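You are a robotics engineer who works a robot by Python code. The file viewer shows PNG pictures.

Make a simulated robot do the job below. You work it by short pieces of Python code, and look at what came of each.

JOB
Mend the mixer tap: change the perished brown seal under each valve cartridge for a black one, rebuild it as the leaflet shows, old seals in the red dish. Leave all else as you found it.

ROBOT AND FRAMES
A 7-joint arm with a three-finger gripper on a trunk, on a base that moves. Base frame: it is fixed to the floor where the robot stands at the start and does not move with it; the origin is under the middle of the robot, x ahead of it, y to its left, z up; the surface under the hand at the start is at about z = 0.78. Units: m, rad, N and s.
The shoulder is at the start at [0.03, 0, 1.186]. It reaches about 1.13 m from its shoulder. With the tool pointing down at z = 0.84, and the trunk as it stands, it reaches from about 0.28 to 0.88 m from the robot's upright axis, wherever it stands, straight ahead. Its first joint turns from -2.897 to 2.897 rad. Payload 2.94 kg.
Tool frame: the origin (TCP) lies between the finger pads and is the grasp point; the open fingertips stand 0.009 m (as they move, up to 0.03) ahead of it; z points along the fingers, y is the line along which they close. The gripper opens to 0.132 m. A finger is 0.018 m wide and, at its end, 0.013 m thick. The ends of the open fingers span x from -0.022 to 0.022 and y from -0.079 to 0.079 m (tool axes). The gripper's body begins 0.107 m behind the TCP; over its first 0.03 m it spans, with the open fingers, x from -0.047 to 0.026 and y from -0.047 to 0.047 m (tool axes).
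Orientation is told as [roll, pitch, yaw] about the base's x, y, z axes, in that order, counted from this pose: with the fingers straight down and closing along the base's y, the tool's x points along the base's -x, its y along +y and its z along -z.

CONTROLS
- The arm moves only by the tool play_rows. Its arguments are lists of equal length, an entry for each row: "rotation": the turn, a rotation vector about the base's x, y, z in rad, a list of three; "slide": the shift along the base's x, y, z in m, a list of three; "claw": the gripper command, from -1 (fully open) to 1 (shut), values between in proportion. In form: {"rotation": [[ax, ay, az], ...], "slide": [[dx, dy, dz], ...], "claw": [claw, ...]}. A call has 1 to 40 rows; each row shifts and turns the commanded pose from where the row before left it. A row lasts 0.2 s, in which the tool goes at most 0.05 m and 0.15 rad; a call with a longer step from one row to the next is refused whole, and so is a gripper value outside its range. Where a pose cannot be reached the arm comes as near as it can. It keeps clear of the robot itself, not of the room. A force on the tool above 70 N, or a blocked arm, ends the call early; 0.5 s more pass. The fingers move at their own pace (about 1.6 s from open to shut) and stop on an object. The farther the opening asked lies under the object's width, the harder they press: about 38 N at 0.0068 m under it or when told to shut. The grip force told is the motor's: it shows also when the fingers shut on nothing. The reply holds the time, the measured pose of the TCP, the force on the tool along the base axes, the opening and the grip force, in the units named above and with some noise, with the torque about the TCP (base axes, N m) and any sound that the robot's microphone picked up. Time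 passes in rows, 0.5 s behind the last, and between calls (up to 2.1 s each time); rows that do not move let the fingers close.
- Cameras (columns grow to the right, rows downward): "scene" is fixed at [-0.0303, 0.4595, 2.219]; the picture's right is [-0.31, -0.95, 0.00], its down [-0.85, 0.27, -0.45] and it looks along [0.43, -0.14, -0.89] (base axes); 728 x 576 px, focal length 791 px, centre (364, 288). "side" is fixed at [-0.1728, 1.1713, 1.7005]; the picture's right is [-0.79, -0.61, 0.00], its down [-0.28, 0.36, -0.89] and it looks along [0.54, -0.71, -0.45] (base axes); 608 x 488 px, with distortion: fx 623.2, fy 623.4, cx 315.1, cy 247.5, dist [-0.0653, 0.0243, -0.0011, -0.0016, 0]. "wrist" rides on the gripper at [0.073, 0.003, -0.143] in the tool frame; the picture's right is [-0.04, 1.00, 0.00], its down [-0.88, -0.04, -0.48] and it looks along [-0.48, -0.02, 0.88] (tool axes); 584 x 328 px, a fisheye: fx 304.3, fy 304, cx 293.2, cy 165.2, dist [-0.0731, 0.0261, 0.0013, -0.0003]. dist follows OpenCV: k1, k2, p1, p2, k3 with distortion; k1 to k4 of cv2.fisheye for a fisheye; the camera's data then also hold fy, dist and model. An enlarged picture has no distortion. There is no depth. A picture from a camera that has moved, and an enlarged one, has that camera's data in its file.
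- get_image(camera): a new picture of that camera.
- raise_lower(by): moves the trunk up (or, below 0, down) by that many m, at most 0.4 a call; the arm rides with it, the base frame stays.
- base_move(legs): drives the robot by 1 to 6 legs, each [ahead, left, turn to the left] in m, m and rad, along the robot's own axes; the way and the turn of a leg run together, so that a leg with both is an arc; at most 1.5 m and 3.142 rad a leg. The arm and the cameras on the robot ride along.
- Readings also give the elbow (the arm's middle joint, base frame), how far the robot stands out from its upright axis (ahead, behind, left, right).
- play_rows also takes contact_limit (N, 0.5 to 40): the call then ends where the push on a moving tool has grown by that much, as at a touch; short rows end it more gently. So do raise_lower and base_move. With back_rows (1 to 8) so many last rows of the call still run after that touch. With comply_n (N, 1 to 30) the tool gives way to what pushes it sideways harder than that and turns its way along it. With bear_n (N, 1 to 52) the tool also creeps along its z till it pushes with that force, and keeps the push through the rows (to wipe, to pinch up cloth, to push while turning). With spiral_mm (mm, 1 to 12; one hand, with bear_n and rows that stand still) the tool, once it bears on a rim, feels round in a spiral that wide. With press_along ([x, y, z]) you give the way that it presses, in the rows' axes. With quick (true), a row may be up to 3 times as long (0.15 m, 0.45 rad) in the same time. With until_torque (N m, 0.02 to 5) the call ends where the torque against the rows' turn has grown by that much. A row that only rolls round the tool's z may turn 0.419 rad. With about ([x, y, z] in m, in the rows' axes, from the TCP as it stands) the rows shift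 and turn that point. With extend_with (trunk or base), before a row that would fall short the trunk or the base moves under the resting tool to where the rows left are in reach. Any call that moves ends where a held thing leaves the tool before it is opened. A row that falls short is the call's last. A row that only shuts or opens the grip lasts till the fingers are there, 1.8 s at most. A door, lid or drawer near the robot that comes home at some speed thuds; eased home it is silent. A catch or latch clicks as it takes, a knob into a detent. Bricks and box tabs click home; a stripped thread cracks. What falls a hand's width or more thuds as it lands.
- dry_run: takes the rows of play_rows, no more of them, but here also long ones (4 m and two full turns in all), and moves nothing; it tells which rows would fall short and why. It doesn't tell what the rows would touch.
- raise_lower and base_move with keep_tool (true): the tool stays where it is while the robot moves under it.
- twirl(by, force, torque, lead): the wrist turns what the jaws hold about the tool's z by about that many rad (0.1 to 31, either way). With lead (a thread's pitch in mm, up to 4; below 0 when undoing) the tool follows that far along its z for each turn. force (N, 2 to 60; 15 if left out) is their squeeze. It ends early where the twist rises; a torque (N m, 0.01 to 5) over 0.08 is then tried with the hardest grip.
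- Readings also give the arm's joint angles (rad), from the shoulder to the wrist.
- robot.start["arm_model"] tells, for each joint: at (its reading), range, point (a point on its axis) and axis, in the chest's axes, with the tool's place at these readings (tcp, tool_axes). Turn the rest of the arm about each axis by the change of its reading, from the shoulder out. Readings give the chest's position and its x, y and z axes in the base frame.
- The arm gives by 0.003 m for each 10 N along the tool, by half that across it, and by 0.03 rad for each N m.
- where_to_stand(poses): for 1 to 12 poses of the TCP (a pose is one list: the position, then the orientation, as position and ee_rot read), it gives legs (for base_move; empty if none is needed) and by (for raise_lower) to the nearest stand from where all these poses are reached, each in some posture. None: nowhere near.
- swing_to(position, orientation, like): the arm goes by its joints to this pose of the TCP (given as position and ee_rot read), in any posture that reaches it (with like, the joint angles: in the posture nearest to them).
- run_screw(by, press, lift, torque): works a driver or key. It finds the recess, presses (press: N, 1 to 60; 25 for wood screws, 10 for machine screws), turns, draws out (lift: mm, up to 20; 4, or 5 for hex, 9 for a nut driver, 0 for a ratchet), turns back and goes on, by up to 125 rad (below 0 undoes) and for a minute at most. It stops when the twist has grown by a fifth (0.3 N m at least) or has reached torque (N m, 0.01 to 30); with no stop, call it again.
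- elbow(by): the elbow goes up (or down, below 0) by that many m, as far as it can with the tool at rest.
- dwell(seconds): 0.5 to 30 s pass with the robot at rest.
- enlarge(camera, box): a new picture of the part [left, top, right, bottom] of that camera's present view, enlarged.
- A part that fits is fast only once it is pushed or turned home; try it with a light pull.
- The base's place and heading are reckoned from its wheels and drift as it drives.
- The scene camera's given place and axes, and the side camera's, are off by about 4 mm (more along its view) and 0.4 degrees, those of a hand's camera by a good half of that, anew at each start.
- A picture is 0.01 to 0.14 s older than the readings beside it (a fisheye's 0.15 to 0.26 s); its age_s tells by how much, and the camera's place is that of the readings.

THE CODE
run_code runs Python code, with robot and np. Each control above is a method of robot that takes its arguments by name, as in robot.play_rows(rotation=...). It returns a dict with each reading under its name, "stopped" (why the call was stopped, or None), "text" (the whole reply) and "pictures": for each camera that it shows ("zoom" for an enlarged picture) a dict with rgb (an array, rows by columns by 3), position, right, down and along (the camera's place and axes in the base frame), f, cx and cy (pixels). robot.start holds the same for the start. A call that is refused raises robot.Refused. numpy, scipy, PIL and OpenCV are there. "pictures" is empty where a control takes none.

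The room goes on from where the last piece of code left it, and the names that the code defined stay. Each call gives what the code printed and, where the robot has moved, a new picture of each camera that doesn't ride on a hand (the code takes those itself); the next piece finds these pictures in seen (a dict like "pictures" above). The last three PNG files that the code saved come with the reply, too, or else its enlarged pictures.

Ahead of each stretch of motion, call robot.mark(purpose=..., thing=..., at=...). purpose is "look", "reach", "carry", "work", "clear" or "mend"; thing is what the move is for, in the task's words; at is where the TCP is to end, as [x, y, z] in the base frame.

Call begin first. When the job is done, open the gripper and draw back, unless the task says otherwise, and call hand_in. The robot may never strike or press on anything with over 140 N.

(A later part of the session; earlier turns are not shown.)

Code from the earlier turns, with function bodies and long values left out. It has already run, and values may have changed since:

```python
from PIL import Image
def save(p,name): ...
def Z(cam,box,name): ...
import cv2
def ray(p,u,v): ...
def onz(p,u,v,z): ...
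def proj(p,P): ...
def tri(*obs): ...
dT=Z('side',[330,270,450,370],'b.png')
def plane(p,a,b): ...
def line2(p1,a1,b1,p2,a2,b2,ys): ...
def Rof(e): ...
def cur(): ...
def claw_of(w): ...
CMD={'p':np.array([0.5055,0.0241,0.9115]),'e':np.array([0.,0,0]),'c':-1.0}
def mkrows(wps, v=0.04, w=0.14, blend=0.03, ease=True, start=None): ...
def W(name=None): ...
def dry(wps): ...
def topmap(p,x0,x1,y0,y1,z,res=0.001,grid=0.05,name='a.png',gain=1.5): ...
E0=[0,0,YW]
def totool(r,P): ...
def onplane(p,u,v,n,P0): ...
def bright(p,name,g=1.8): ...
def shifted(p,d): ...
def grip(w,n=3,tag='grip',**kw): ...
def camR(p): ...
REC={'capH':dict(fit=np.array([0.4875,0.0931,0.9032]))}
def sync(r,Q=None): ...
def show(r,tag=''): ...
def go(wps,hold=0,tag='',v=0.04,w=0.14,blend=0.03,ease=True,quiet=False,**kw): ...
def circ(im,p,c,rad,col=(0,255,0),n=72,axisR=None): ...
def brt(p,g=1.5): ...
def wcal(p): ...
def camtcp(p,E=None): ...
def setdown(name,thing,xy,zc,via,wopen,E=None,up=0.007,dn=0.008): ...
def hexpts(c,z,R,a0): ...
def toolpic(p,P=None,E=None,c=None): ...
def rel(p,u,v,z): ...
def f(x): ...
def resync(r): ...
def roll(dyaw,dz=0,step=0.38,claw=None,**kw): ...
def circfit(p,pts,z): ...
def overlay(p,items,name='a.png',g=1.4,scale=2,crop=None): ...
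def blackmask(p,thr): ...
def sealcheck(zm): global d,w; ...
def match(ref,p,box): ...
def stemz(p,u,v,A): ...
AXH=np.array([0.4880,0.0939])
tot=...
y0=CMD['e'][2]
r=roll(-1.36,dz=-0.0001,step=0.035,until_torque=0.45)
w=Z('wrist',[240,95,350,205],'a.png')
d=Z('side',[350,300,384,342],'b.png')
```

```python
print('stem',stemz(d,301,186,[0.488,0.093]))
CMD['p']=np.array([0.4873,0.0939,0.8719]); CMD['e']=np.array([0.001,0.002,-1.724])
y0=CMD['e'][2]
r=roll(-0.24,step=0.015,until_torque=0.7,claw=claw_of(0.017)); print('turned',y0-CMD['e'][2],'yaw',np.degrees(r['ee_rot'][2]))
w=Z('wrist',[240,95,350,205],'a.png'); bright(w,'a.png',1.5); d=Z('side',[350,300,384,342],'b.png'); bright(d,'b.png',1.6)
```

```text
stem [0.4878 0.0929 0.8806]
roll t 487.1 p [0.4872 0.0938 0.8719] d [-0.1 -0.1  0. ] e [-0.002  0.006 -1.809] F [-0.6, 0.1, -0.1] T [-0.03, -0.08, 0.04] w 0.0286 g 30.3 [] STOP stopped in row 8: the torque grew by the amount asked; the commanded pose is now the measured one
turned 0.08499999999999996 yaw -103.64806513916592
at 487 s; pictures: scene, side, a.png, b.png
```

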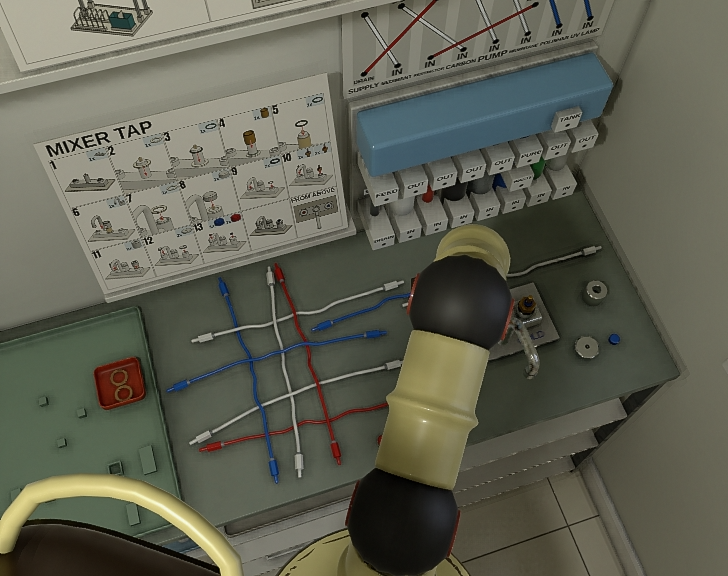

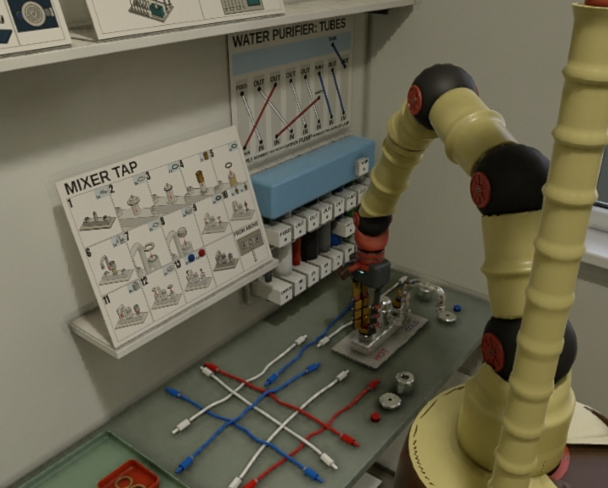

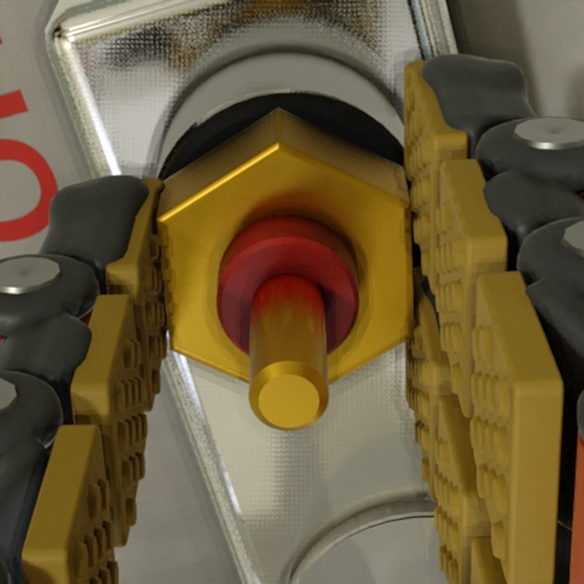

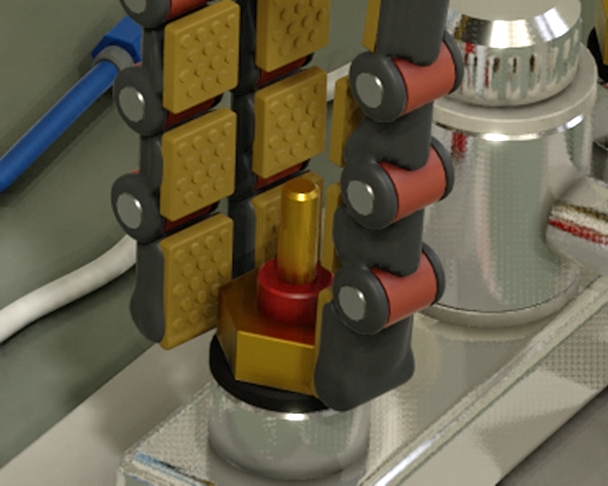

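```python
CMD['p']=np.array([0.4872,0.0938,0.8719]); CMD['e']=np.array([0.000,0.004,-1.809])
robot.mark(purpose='clear',thing='hot cartridge',at=[0.4872,0.0938,0.93])
r=grip(0.042,n=1,tag='open')
E4=[0,0,-0.922-np.pi/3]; AC=np.array([0.4879,-0.0577])
robot.mark(purpose='reach',thing='cold cartridge',at=[*AC,0.872])
r=go([([0.4872,0.0938,0.952],[0,0,-1.81]),([0.505,0.02,0.958],[0,0,-1.81]),([*AC,0.952],E4),([*AC,0.8725],E4)],blend=0.025,v=0.035,hold=1)
w=Z('wrist',[240,95,350,205],'a.png'); bright(w,'a.png',1.5); dcs=Z('side',[382,280,414,314],'b.png'); bright(dcs,'b.png',1.6)
```

```text
open t 487.9 p [0.4875 0.0931 0.8712] d [ 0.3 -0.7 -0.7] e [ 0.     0.006 -1.808] F [-0.1, -0.4, -0.3] T [-0.01, 0.0, 0.01] w 0.0421 g 0.0 ['mean force: [0.23, -0.04, -0.3]'] 
 t 490.2 p [ 0.4895 -0.0585  0.8714] d [ 1.6 -0.8 -1.1] e [-0.002  0.005 -1.963] F [-0.7, -0.2, 0.0] T [-0.05, 0.01, 0.01] w 0.0421 g 0.0 []
at 490 s; pictures: scene, side, a.png, b.png
```

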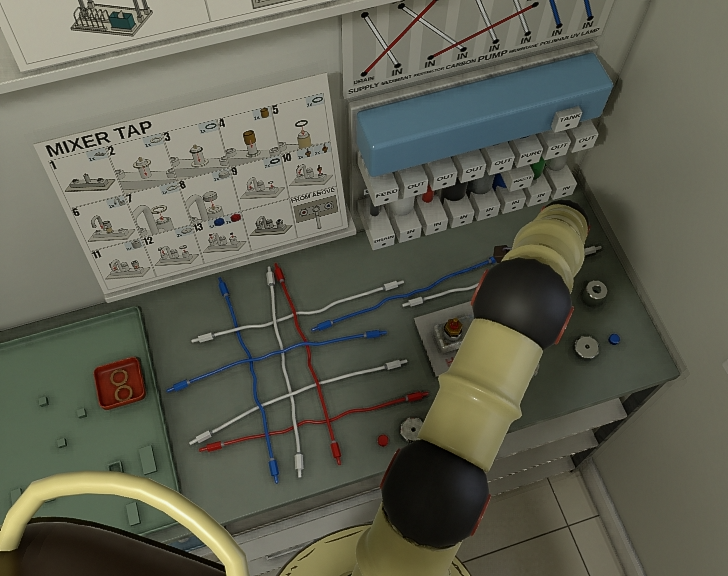

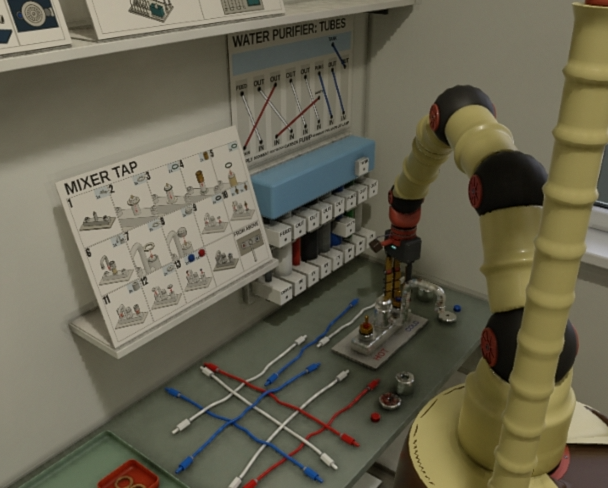

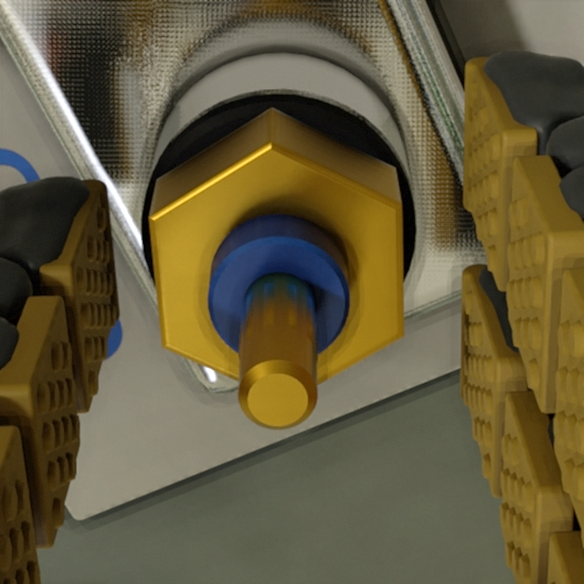

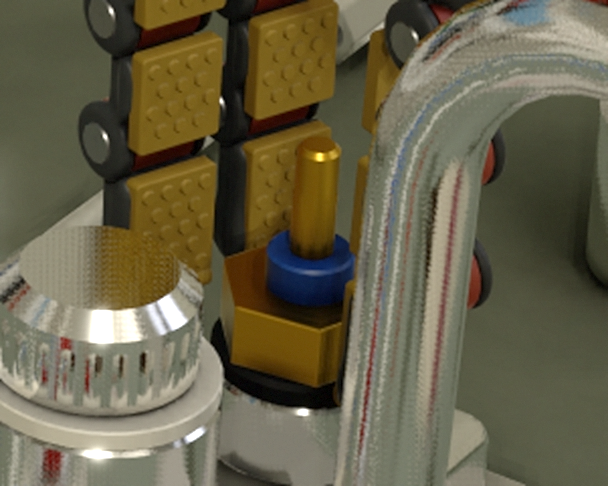

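```python
r=go([(CMD['p']+[-0.0009,0.0004,0],E4,claw_of(0.036))],ease=False)
r=grip(0.019,n=2)
robot.mark(purpose='work',thing='cold cartridge',at=list(CMD['p']))
y0=CMD['e'][2]
r=roll(-0.98,dz=-0.0001,step=0.025,until_torque=0.65); print('turned',y0-CMD['e'][2],'yaw',np.degrees(r['ee_rot'][2]))
w=Z('wrist',[240,95,350,205],'a.png'); bright(w,'a.png',1.5); d=Z('side',[382,280,414,314],'b.png'); bright(d,'b.png',1.6)
```

```text
t 491.2 p [ 0.4874 -0.0587  0.8703] d [ 0.4 -1.4 -2.2] e [ 0.002  0.006 -1.964] F [0.5, -1.1, 1.2] T [0.0, 0.04, 0.0] w 0.0359 g 0.1 [] 
grip t 492.6 p [ 0.4878 -0.0585  0.8702] d [ 0.8 -1.2 -2.3] e [ 0.     0.006 -1.964] F [0.5, -0.2, -0.2] T [-0.06, 0.02, 0.09] w 0.0285 g 33.6 ['mean force: [-0.31, -0.13, 0.05]'] 
roll t 493.8 p [ 0.4878 -0.0583  0.8703] d [ 0.8 -1.  -2.2] e [ 0.003  0.002 -1.988] F [0.7, -0.1, 0.1] T [-0.04, -0.02, 0.13] w 0.0289 g 34.1 [] STOP stopped in row 4: the torque grew by the amount asked; the commanded pose is now the measured one
turned 0.018802448803402427 yaw -113.90400967200766
at 494 s; pictures: scene, side, a.png, b.png
```

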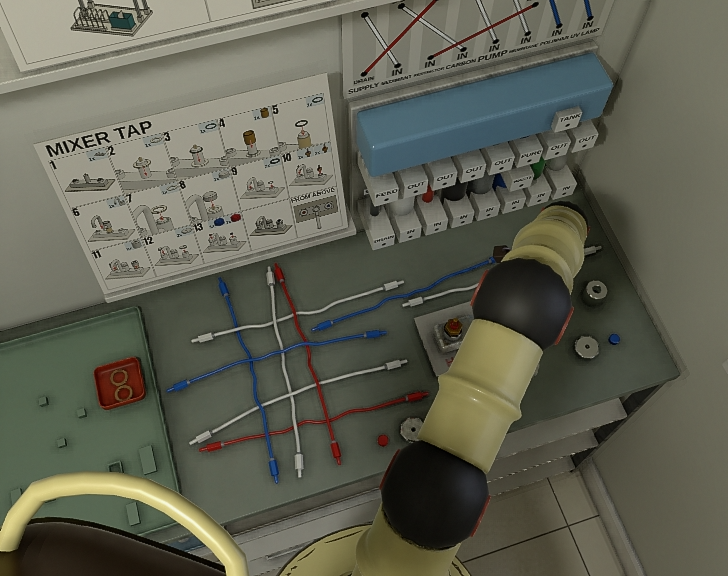

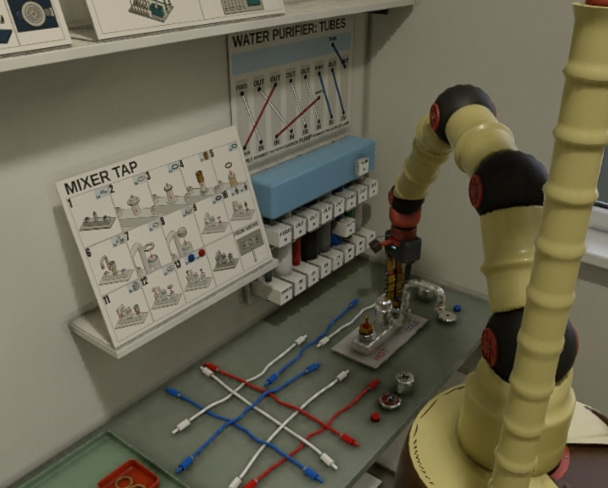

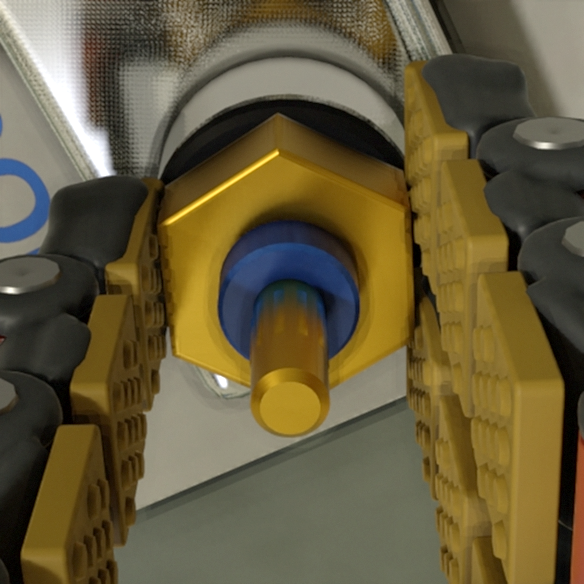

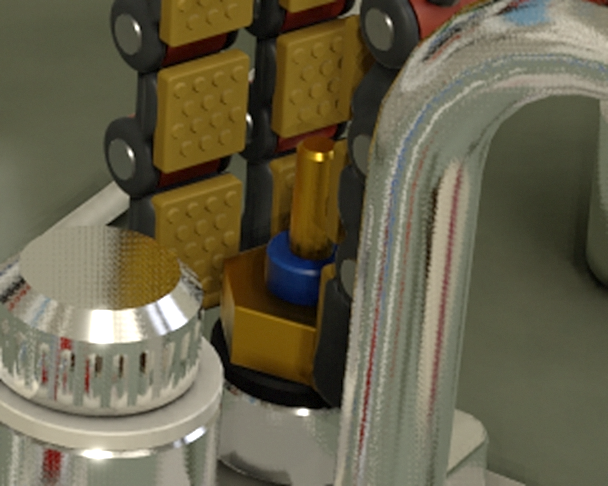

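```python
CMD['p']=np.array([0.4878,-0.0584,0.8703]); CMD['e']=np.array([0.002,0.003,-1.988])
robot.mark(purpose='clear',thing='cold cartridge',at=[0.4878,-0.0584,0.925])
r=grip(0.042,n=1,tag='open')
S=np.array([0.4880,-0.2173,0.8228])
robot.mark(purpose='reach',thing='cold shroud',at=list(S))
r=go([([0.4878,-0.0584,0.935],[0,0,-1.9],claw_of(0.046)),([S[0],S[1],0.90],E0,claw_of(0.054)),(S,E0)],blend=0.02,v=0.035,hold=1)
w=Z('wrist',[235,85,355,225],'a.png'); bright(w,'a.png',1.4); print(match(REC['shroudC']['picspot'],w,(140,120,445,410)))
```

```text
open t 494.9 p [ 0.4877 -0.0584  0.8701] d [-0.1  0.  -0.2] e [ 0.001  0.002 -1.988] F [-1.4, -1.1, 0.1] T [-0.01, 0.03, -0.02] w 0.0418 g 0.0 ['mean force: [0.31, 0.2, -0.11]'] 
 t 497.5 p [ 0.489  -0.2161  0.8237] d [1.  1.2 0.9] e [-0.003  0.003 -1.567] F [0.2, 0.0, 0.1] T [0.01, 0.01, 0.01] w 0.0531 g 0.0 [] 
(array([ 0, -1]), 0.99)
at 498 s; pictures: scene, side, a.png
```

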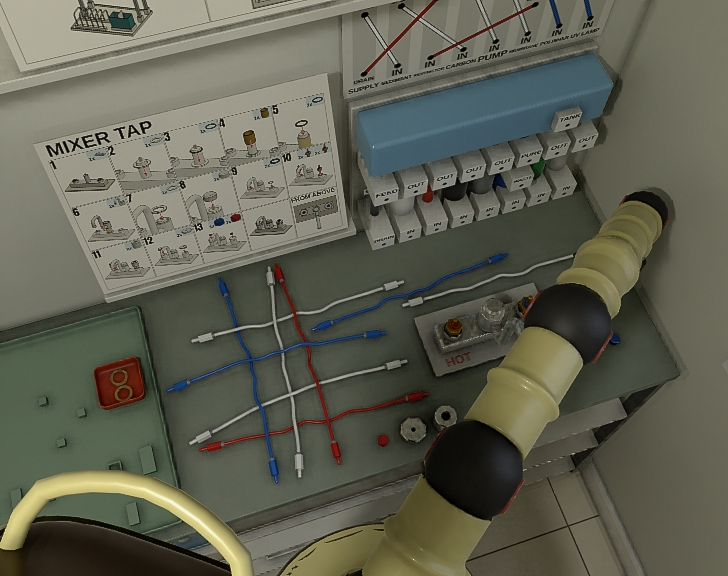

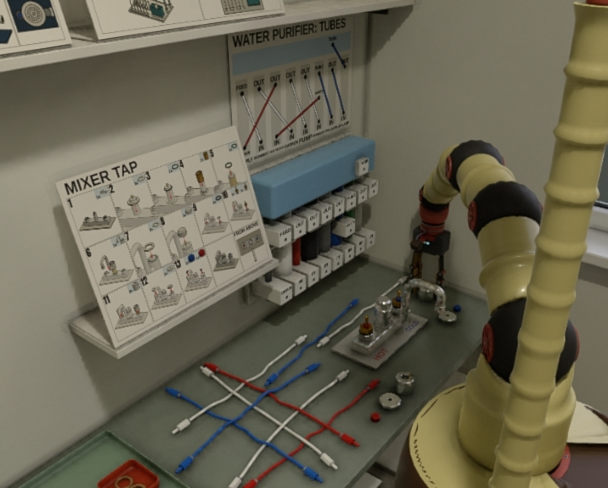

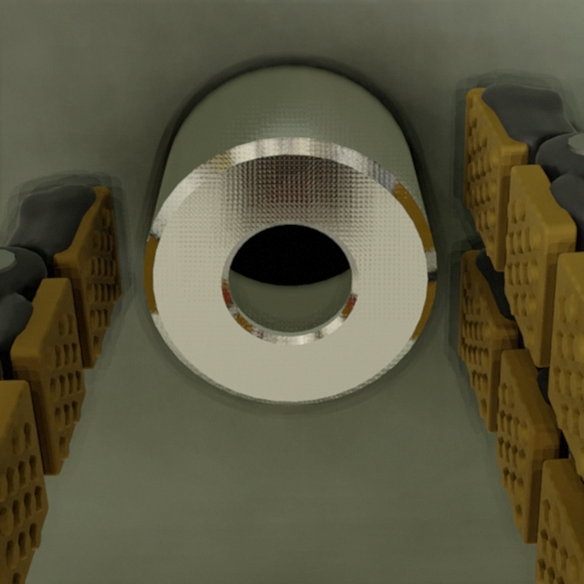

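```python
r=grip(0.036,n=2); zg=r['position'][2]
wg=Z('wrist',[235,85,355,225],'c.png'); bright(wg,'c.png',1.4)
A=np.array([0.4868,-0.0590])
robot.mark(purpose='carry',thing='cold shroud',at=[*A,0.863])
r=go([([S[0],S[1],0.935],E0),([*A,0.955],E0),([*A,0.900],E0)],blend=0.02,v=0.035,hold=2)
w33=Z('wrist',[235,60,355,200],'a.png'); bright(w33,'a.png',1.5); d=Z('side',[378,274,418,318],'b.png'); bright(d,'b.png',1.6)
```

```text
grip t 498.7 p [ 0.4899 -0.2159  0.8252] d [1.9 1.4 2.4] e [ 0.001  0.002 -1.572] F [-0.4, 0.4, 1.4] T [0.03, 0.05, -0.01] w 0.0402 g 18.3 ['mean force: [-0.02, -0.16, 0.1]'] 
 t 501.4 p [ 0.486  -0.0573  0.8991] d [-0.8  1.7 -0.9] e [ 0.003  0.002 -1.57 ] F [-0.5, 1.1, -0.1] T [0.0, -0.01, 0.02] w 0.0402 g 17.5 ['mean force: [0.0, -0.1, -0.77]']
at 501 s; pictures: scene, side, c.png, a.png, b.png
```

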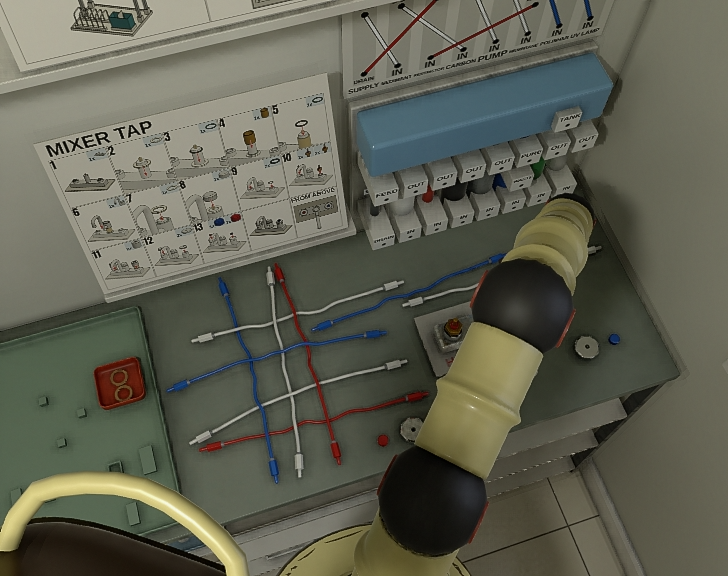

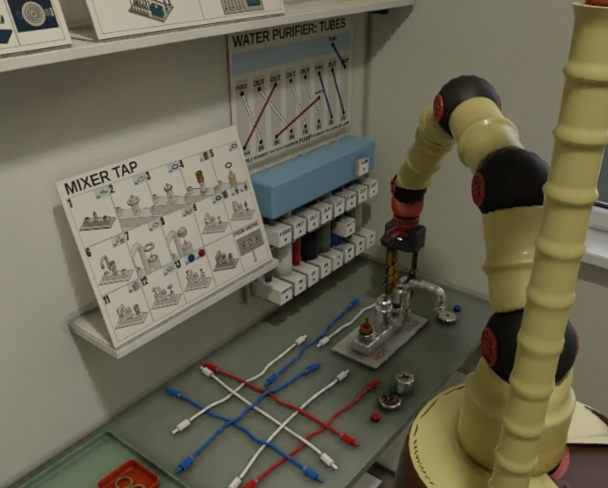

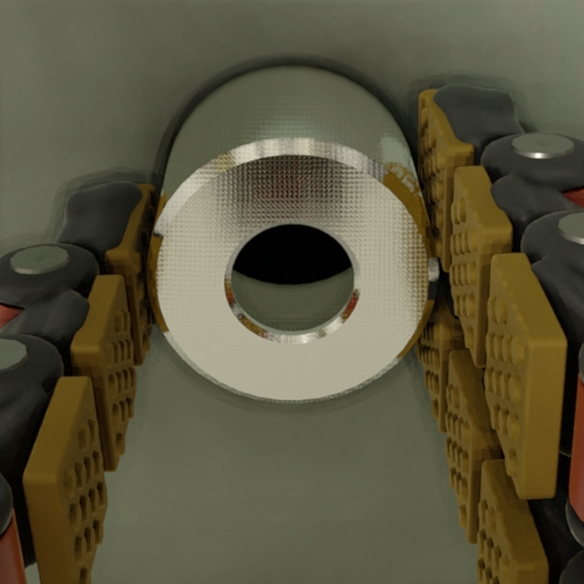

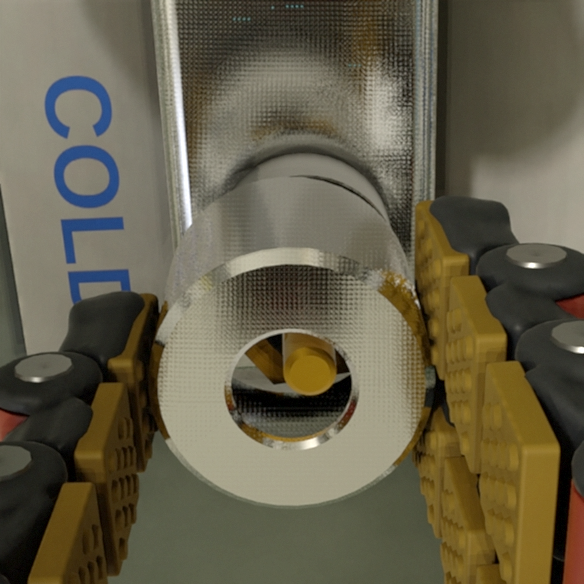

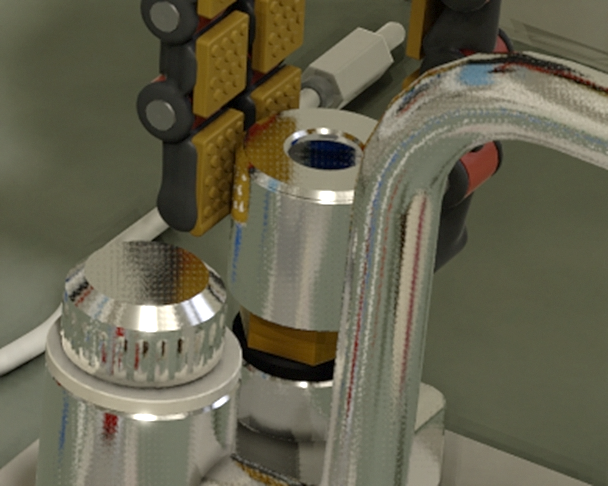

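```python
zm=0.8995; tp=toolpic(w33,[0,0,zm],E0)
ch,R_=circfit(tp,[(224,390),(358,386),(291,328),(291,449)],zm-0.0072); st=onz(tp,310,371,0.881)[:2]; print(ch,R_,st,st-ch)
B=CMD['p'][:2]+(st-ch)*0.85
r=go([([*B,0.897],E0),([*B,0.888],E0)],v=0.003,blend=0,ease=False,contact_limit=4,hold=1)
w34=Z('wrist',[235,60,355,200],'a.png'); bright(w34,'a.png',1.5); d=Z('side',[378,274,418,318],'b.png'); bright(d,'b.png',1.6)
```

```text
[0.0005 0.0023] 0.009369049150849842 [ 0.0032 -0.0001] [ 0.0028 -0.0024]
 t 502.8 p [ 0.4889 -0.0601  0.8887] d [-0.3  0.9  0.7] e [ 0.001  0.003 -1.572] F [-0.2, -0.1, -0.8] T [0.0, 0.01, 0.0] w 0.0402 g 17.4 []
at 503 s; pictures: scene, side, a.png, b.png
```

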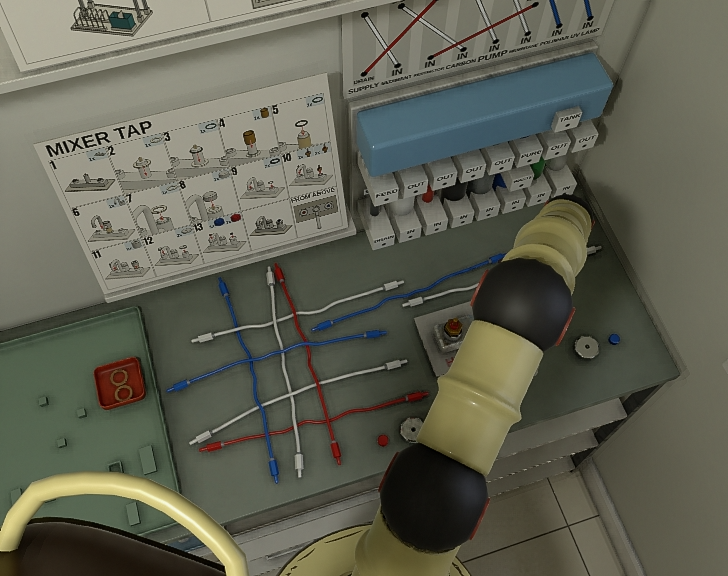

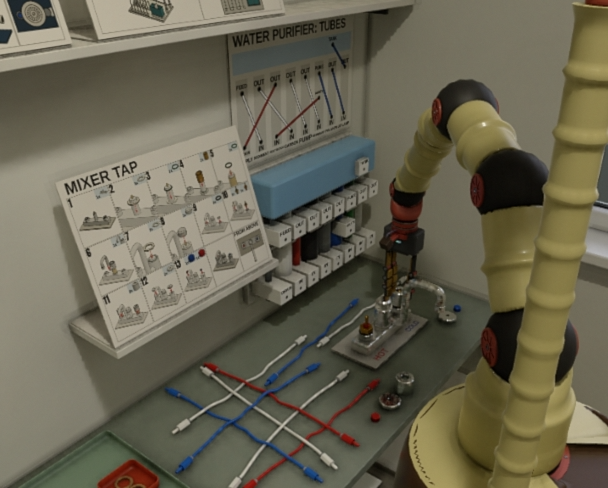

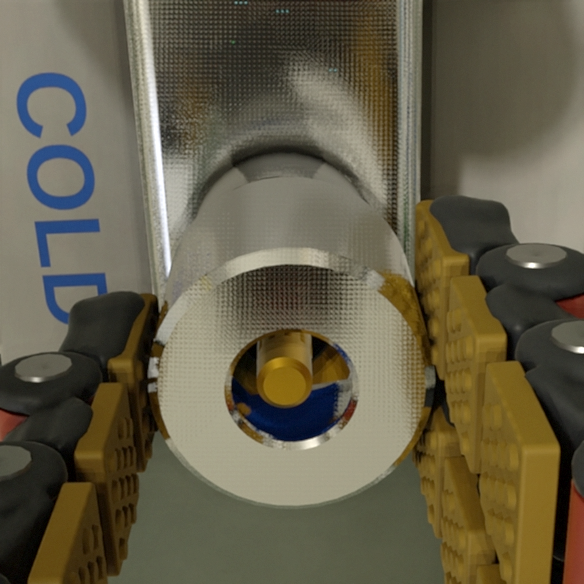

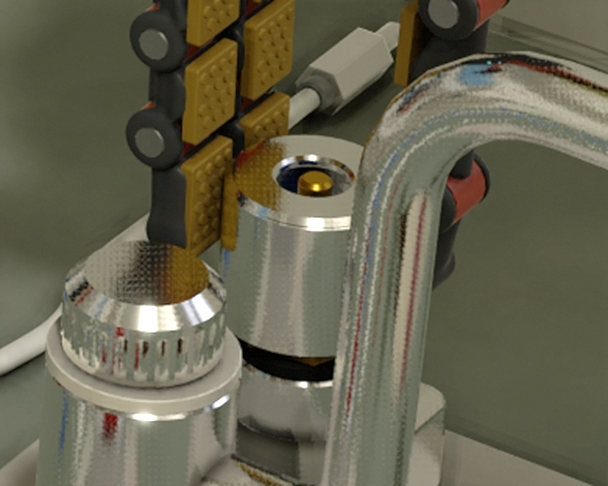

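```python
B=CMD['p'][:2]+[-0.0008,0.0]
r=go([([*B,0.886],E0),([*B,0.857],E0)],v=0.003,blend=0,ease=False,contact_limit=4)
w=Z('wrist',[235,85,355,225],'a.png'); bright(w,'a.png',1.5); d=Z('side',[378,274,418,318],'b.png'); bright(d,'b.png',1.6)
```

```text
t 505.1 p [ 0.4879 -0.0583  0.8693] d [-0.5  2.7  0. ] e [ 0.001  0.003 -1.57 ] F [-2.1, -0.6, -0.4] T [0.01, 0.02, -0.02] w 0.0402 g 18.0 [] STOP stopped in row 9: the force on the tool changed by as much as was asked; the commanded pose now lies on the row's line, as far along as the tool got
at 505 s; pictures: scene, side, a.png, b.png
```

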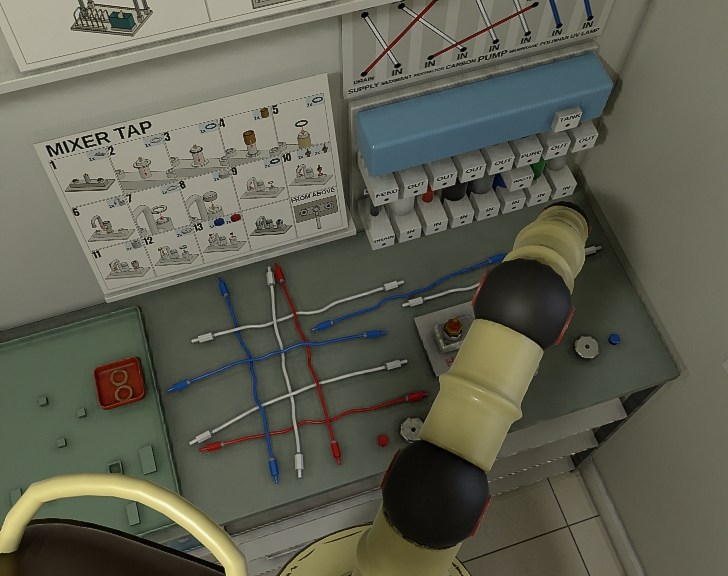

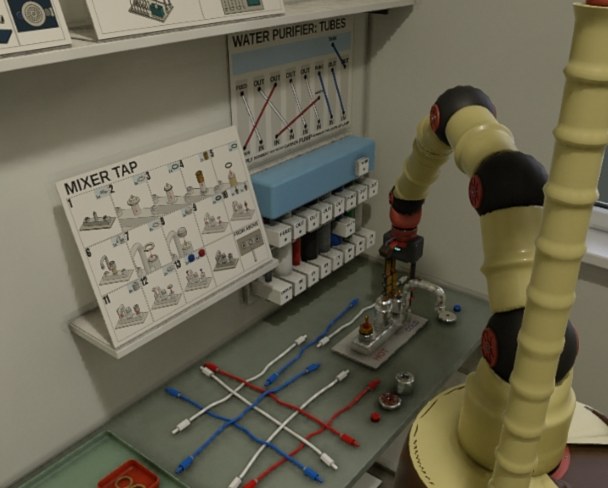

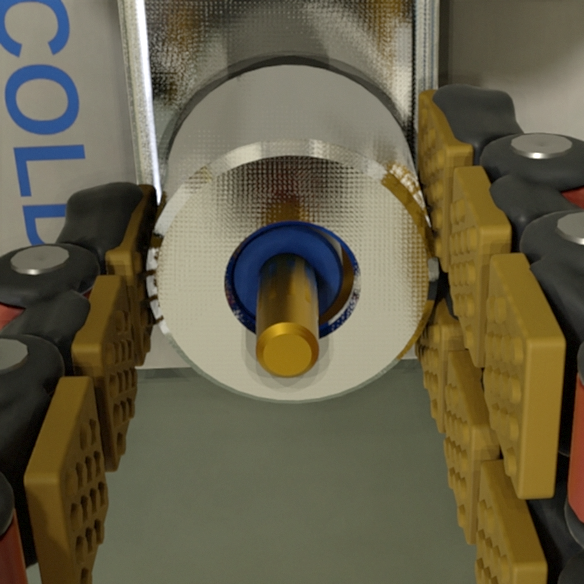

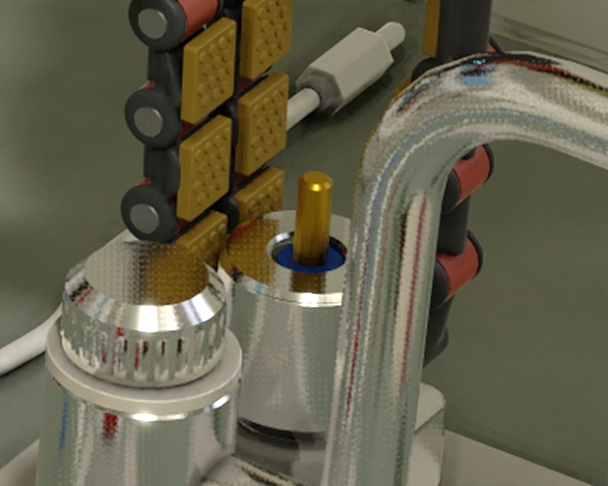

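```python
B=CMD['p'][:2]+[-0.0007,-0.0001]
r=go([([*B,CMD['p'][2]-0.0002],E0),([*B,0.857],E0)],v=0.0012,blend=0,ease=False,contact_limit=4)
w=Z('wrist',[235,85,355,225],'a.png'); bright(w,'a.png',1.5); d=Z('side',[378,274,418,318],'b.png'); bright(d,'b.png',1.6)
```

```text
t 506.8 p [ 0.4878 -0.0598  0.8645] d [0.1 1.3 0. ] e [ 0.003  0.002 -1.572] F [0.5, 0.0, -0.3] T [-0.03, -0.03, -0.03] w 0.0402 g 17.8 [] STOP stopped in row 6: the force on the tool changed by as much as was asked; the commanded pose now lies on the row's line, as far along as the tool got
at 507 s; pictures: scene, side, a.png, b.png
```

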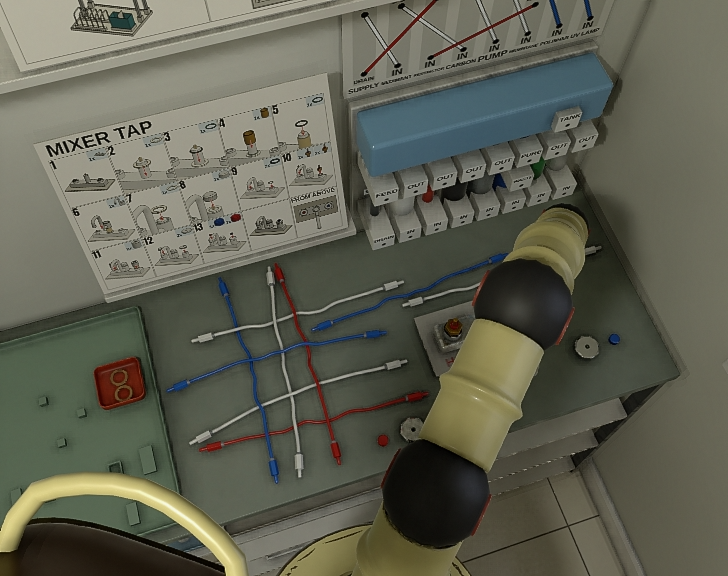

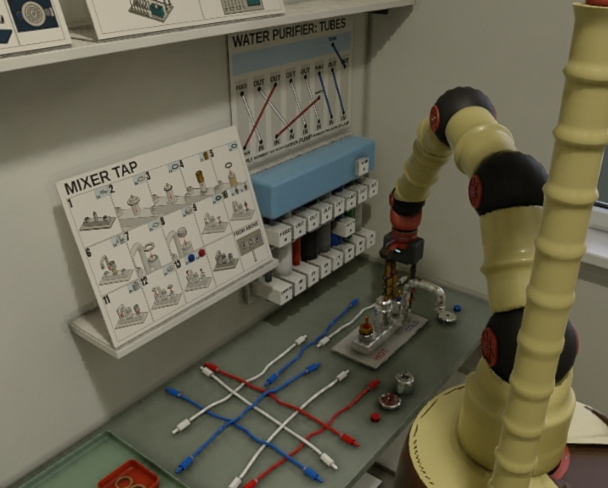

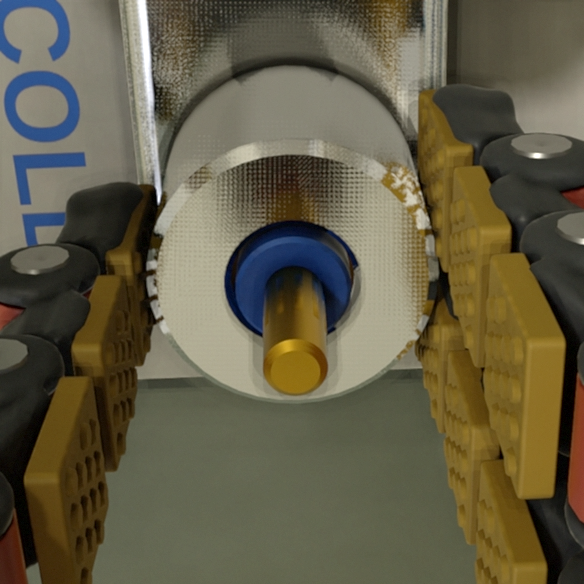

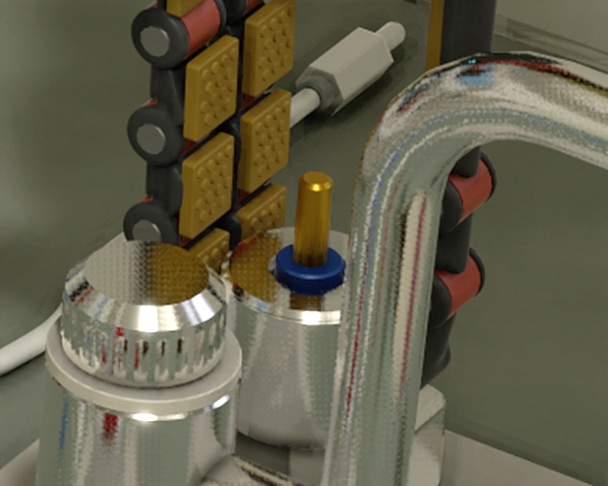

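```python
robot.mark(purpose='clear',thing='cold shroud',at=[*CMD['p'][:2],0.93])
r=grip(0.053,n=1,tag='open')
d1=Z('side',[378,274,418,318],'b.png')
A=[0.4880,-0.0570]
def crop_same(p,ref):
    # resample p into ref's zoom geometry (same camera)
    M=np.array([[p['f']/ref['f'],0,p['cx']-ref['cx']*p['f']/ref['f']],[0,p['f']/ref['f'],p['cy']-ref['cy']*p['f']/ref['f']]])
    q=dict(ref); q['rgb']=cv2.warpAffine(p['rgb'],M,(ref['rgb'].shape[1],ref['rgb'].shape[0]),flags=cv2.INTER_CUBIC|cv2.WARP_INVERSE_MAP); return q
a=brt(crop_same(dT,d1),1.6)[150:486,200:420]; b=brt(d1,1.6)[150:486,200:420]
Image.fromarray(np.hstack([a,b])).resize((1100,840),Image.LANCZOS).save('b.png')
w=Z('wrist',[235,85,355,225],'a.png'); bright(w,'a.png',1.5)
```

```text
open t 507.8 p [ 0.4868 -0.0595  0.864 ] d [-0.9  1.6 -0.5] e [ 0.001  0.003 -1.572] F [0.4, 0.4, 0.6] T [0.04, 0.02, 0.0] w 0.0533 g 0.1 ['mean force: [-0.09, 0.2, 0.18]']
at 508 s; pictures: scene, side, b.png, a.png
```

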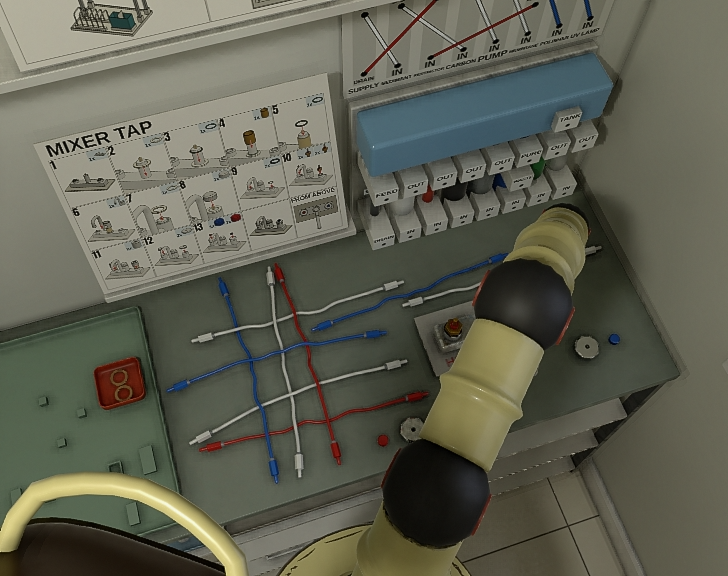

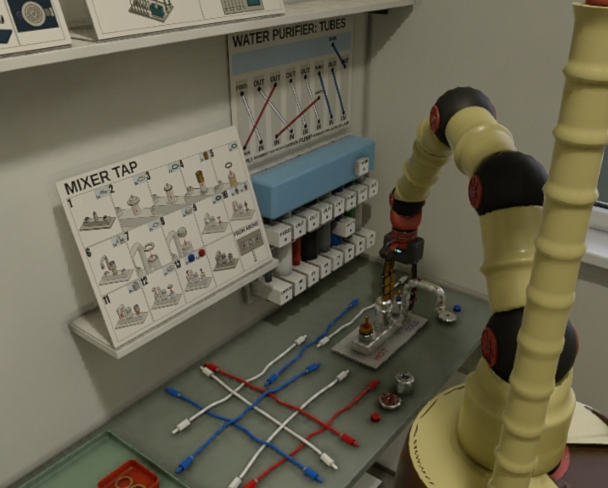

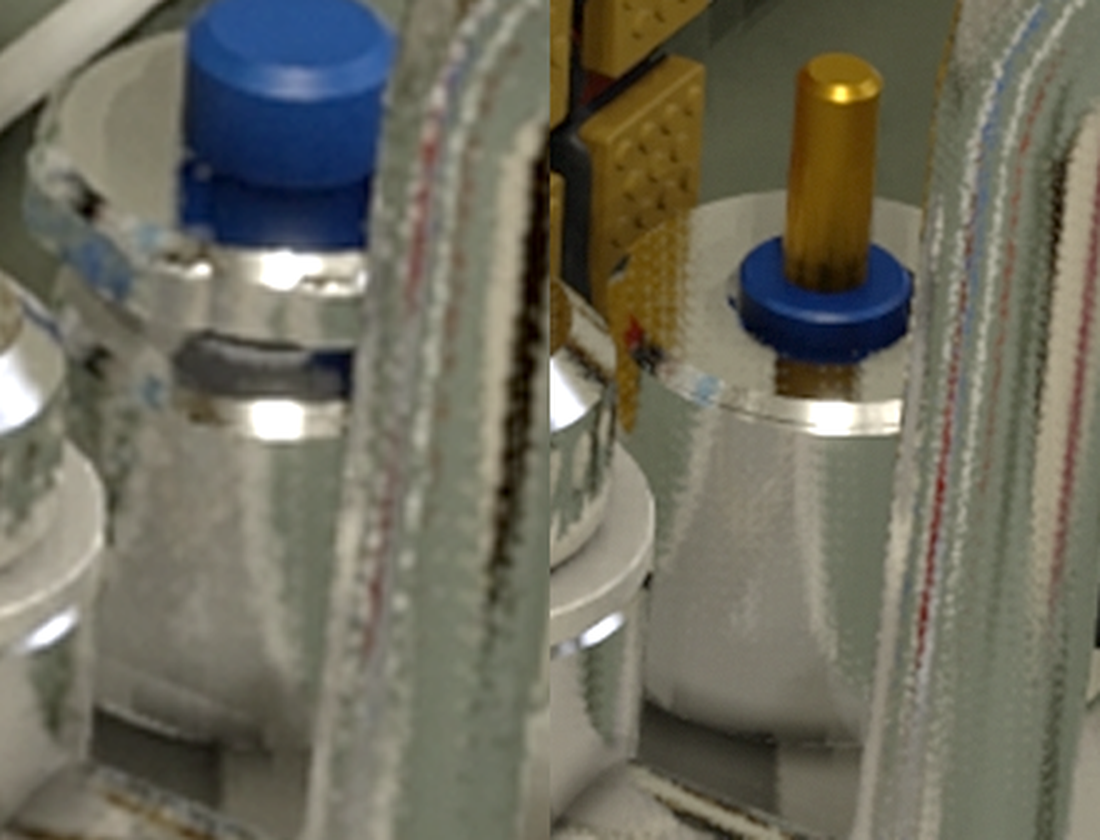

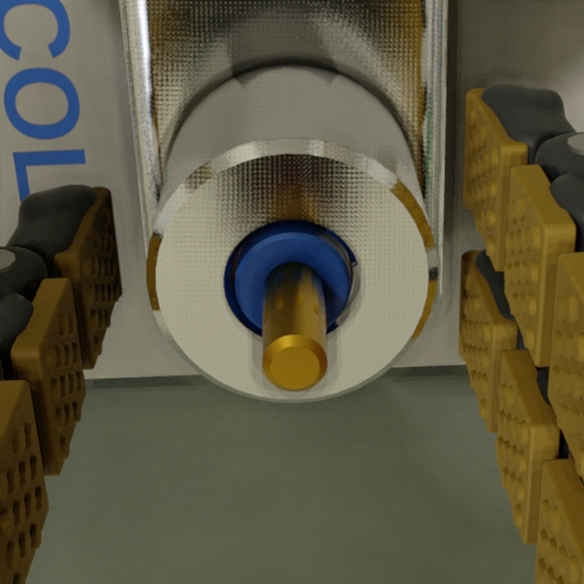

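```python
p0=CMD['p'].copy(); S=np.array([0.3365,0.1602,0.8225])
robot.mark(purpose='reach',thing='hot shroud',at=list(S))
r=go([([p0[0],p0[1],0.955],E0),([0.507,0.02,0.96],E0),([0.48,0.125,0.95],E0),([S[0],S[1],0.90],E0),(S,E0)],blend=0.03,v=0.04,hold=1)
w=Z('wrist',[235,85,355,225],'a.png'); bright(w,'a.png',1.4); print(match(REC['shroudH']['picspot'],w,(140,120,445,410)))
```

```text
t 511.1 p [0.3377 0.1612 0.8252] d [1.2 1.  2.7] e [ 0.001  0.003 -1.572] F [0.2, 0.0, 0.0] T [0.02, 0.0, 0.05] w 0.0533 g 0.0 [] 
(array([-7,  2]), 0.98)
at 511 s; pictures: scene, side, a.png
```

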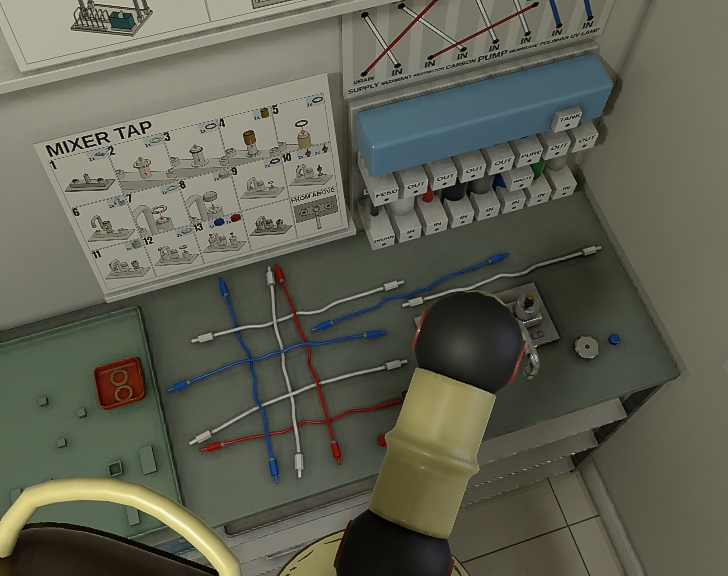

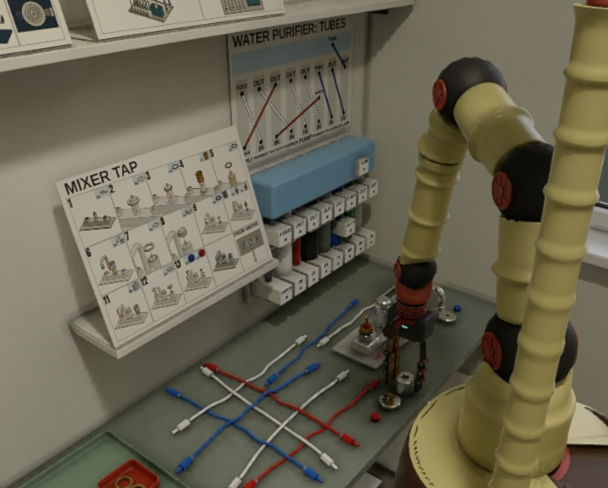

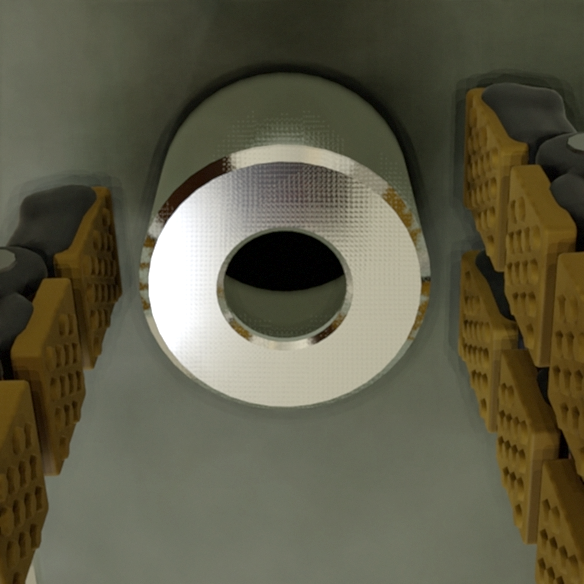

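```python
r=grip(0.036,n=2); zg=r['position'][2]
A=np.array([0.4872,0.0925])
robot.mark(purpose='carry',thing='hot shroud',at=[*A,0.864])
r=go([([S[0],S[1],0.925],E0),([0.45,0.105,0.955],E0),([*A,0.955],E0),([*A,0.899],E0)],blend=0.02,v=0.035,hold=2)
w35=Z('wrist',[235,60,355,200],'a.png'); bright(w35,'a.png',1.5); d=Z('side',[345,295,390,350],'b.png'); bright(d,'b.png',1.6)
```

```text
grip t 512.5 p [0.3379 0.1613 0.8249] d [1.4 1.1 2.4] e [-0.004 -0.005 -1.572] F [-0.6, -0.8, 0.8] T [0.04, -0.01, -0.01] w 0.0403 g 17.8 ['mean force: [-0.07, -0.04, 0.17]'] 
 t 515.3 p [0.4874 0.0946 0.9007] d [0.2 2.1 1.7] e [-0.004 -0.005 -1.572] F [-0.6, -0.2, -0.1] T [0.01, 0.01, -0.01] w 0.0403 g 18.4 ['mean force: [0.35, 0.16, -0.49]']
at 515 s; pictures: scene, side, a.png, b.png
```

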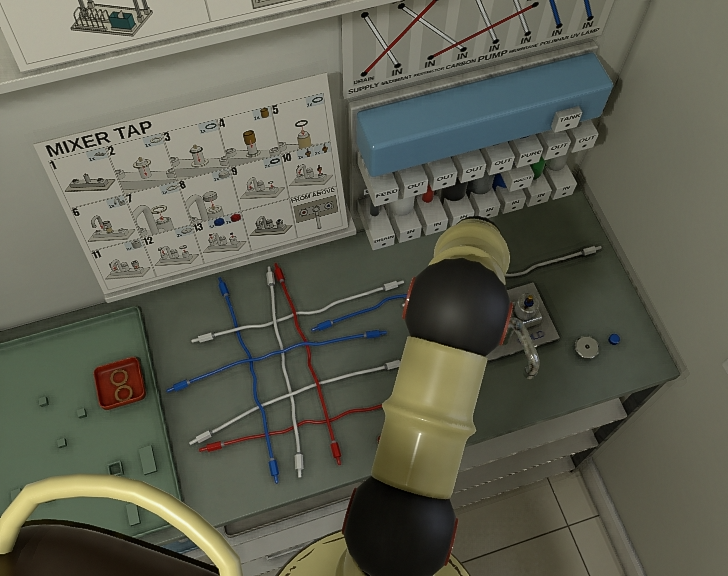

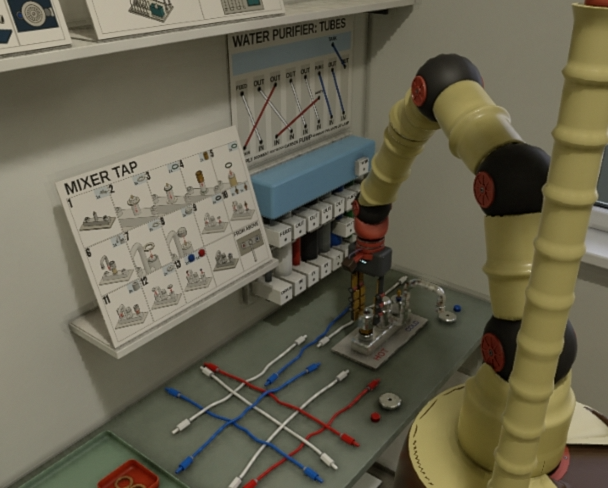

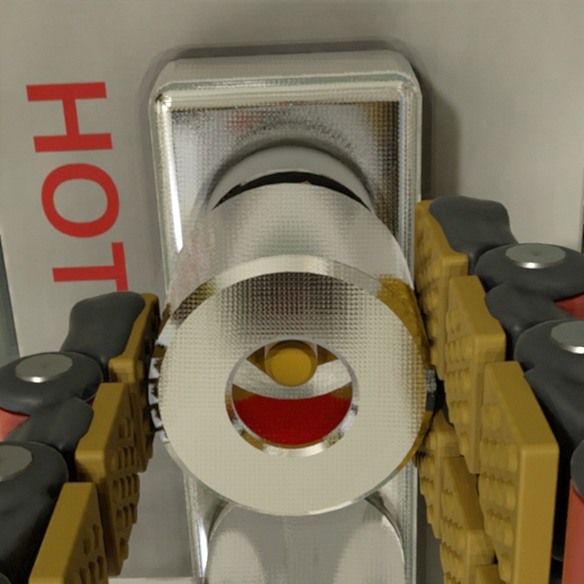

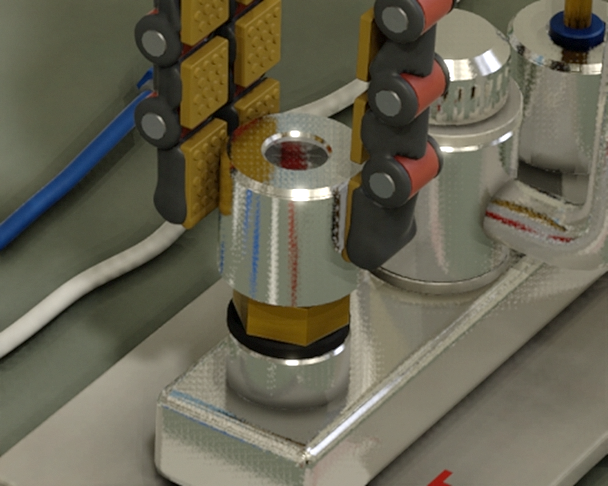

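```python
zm=0.9005; tp=toolpic(w35,[0,0,zm],E0)
ch,R_=circfit(tp,[(225,396),(359,393),(292,335),(292,457)],zm-0.0085); st=onz(tp,291,365,0.8806)[:2]; print(ch,R_,st,st-ch)
B=CMD['p'][:2]+(st-ch)*0.85
r=go([([*B,0.896],E0),([*B,0.857],E0)],v=0.003,blend=0,ease=False,contact_limit=4)
w=Z('wrist',[235,85,355,225],'a.png'); bright(w,'a.png',1.5); d=Z('side',[345,300,395,355],'b.png'); bright(d,'b.png',1.6)
```

```text
[0.0005 0.0005] 0.009536443593461999 [0.0004 0.0004] [-0.0001 -0.0001]
 t 518.7 p [0.4874 0.0933 0.863 ] d [0.3 0.9 0. ] e [-0.004 -0.005 -1.572] F [0.1, 0.0, -0.6] T [0.0, -0.02, 0.01] w 0.0403 g 17.5 [] STOP stopped in row 14: the force on the tool changed by as much as was asked; the commanded pose now lies on the row's line, as far along as the tool got
at 519 s; pictures: scene, side, a.png, b.png
```

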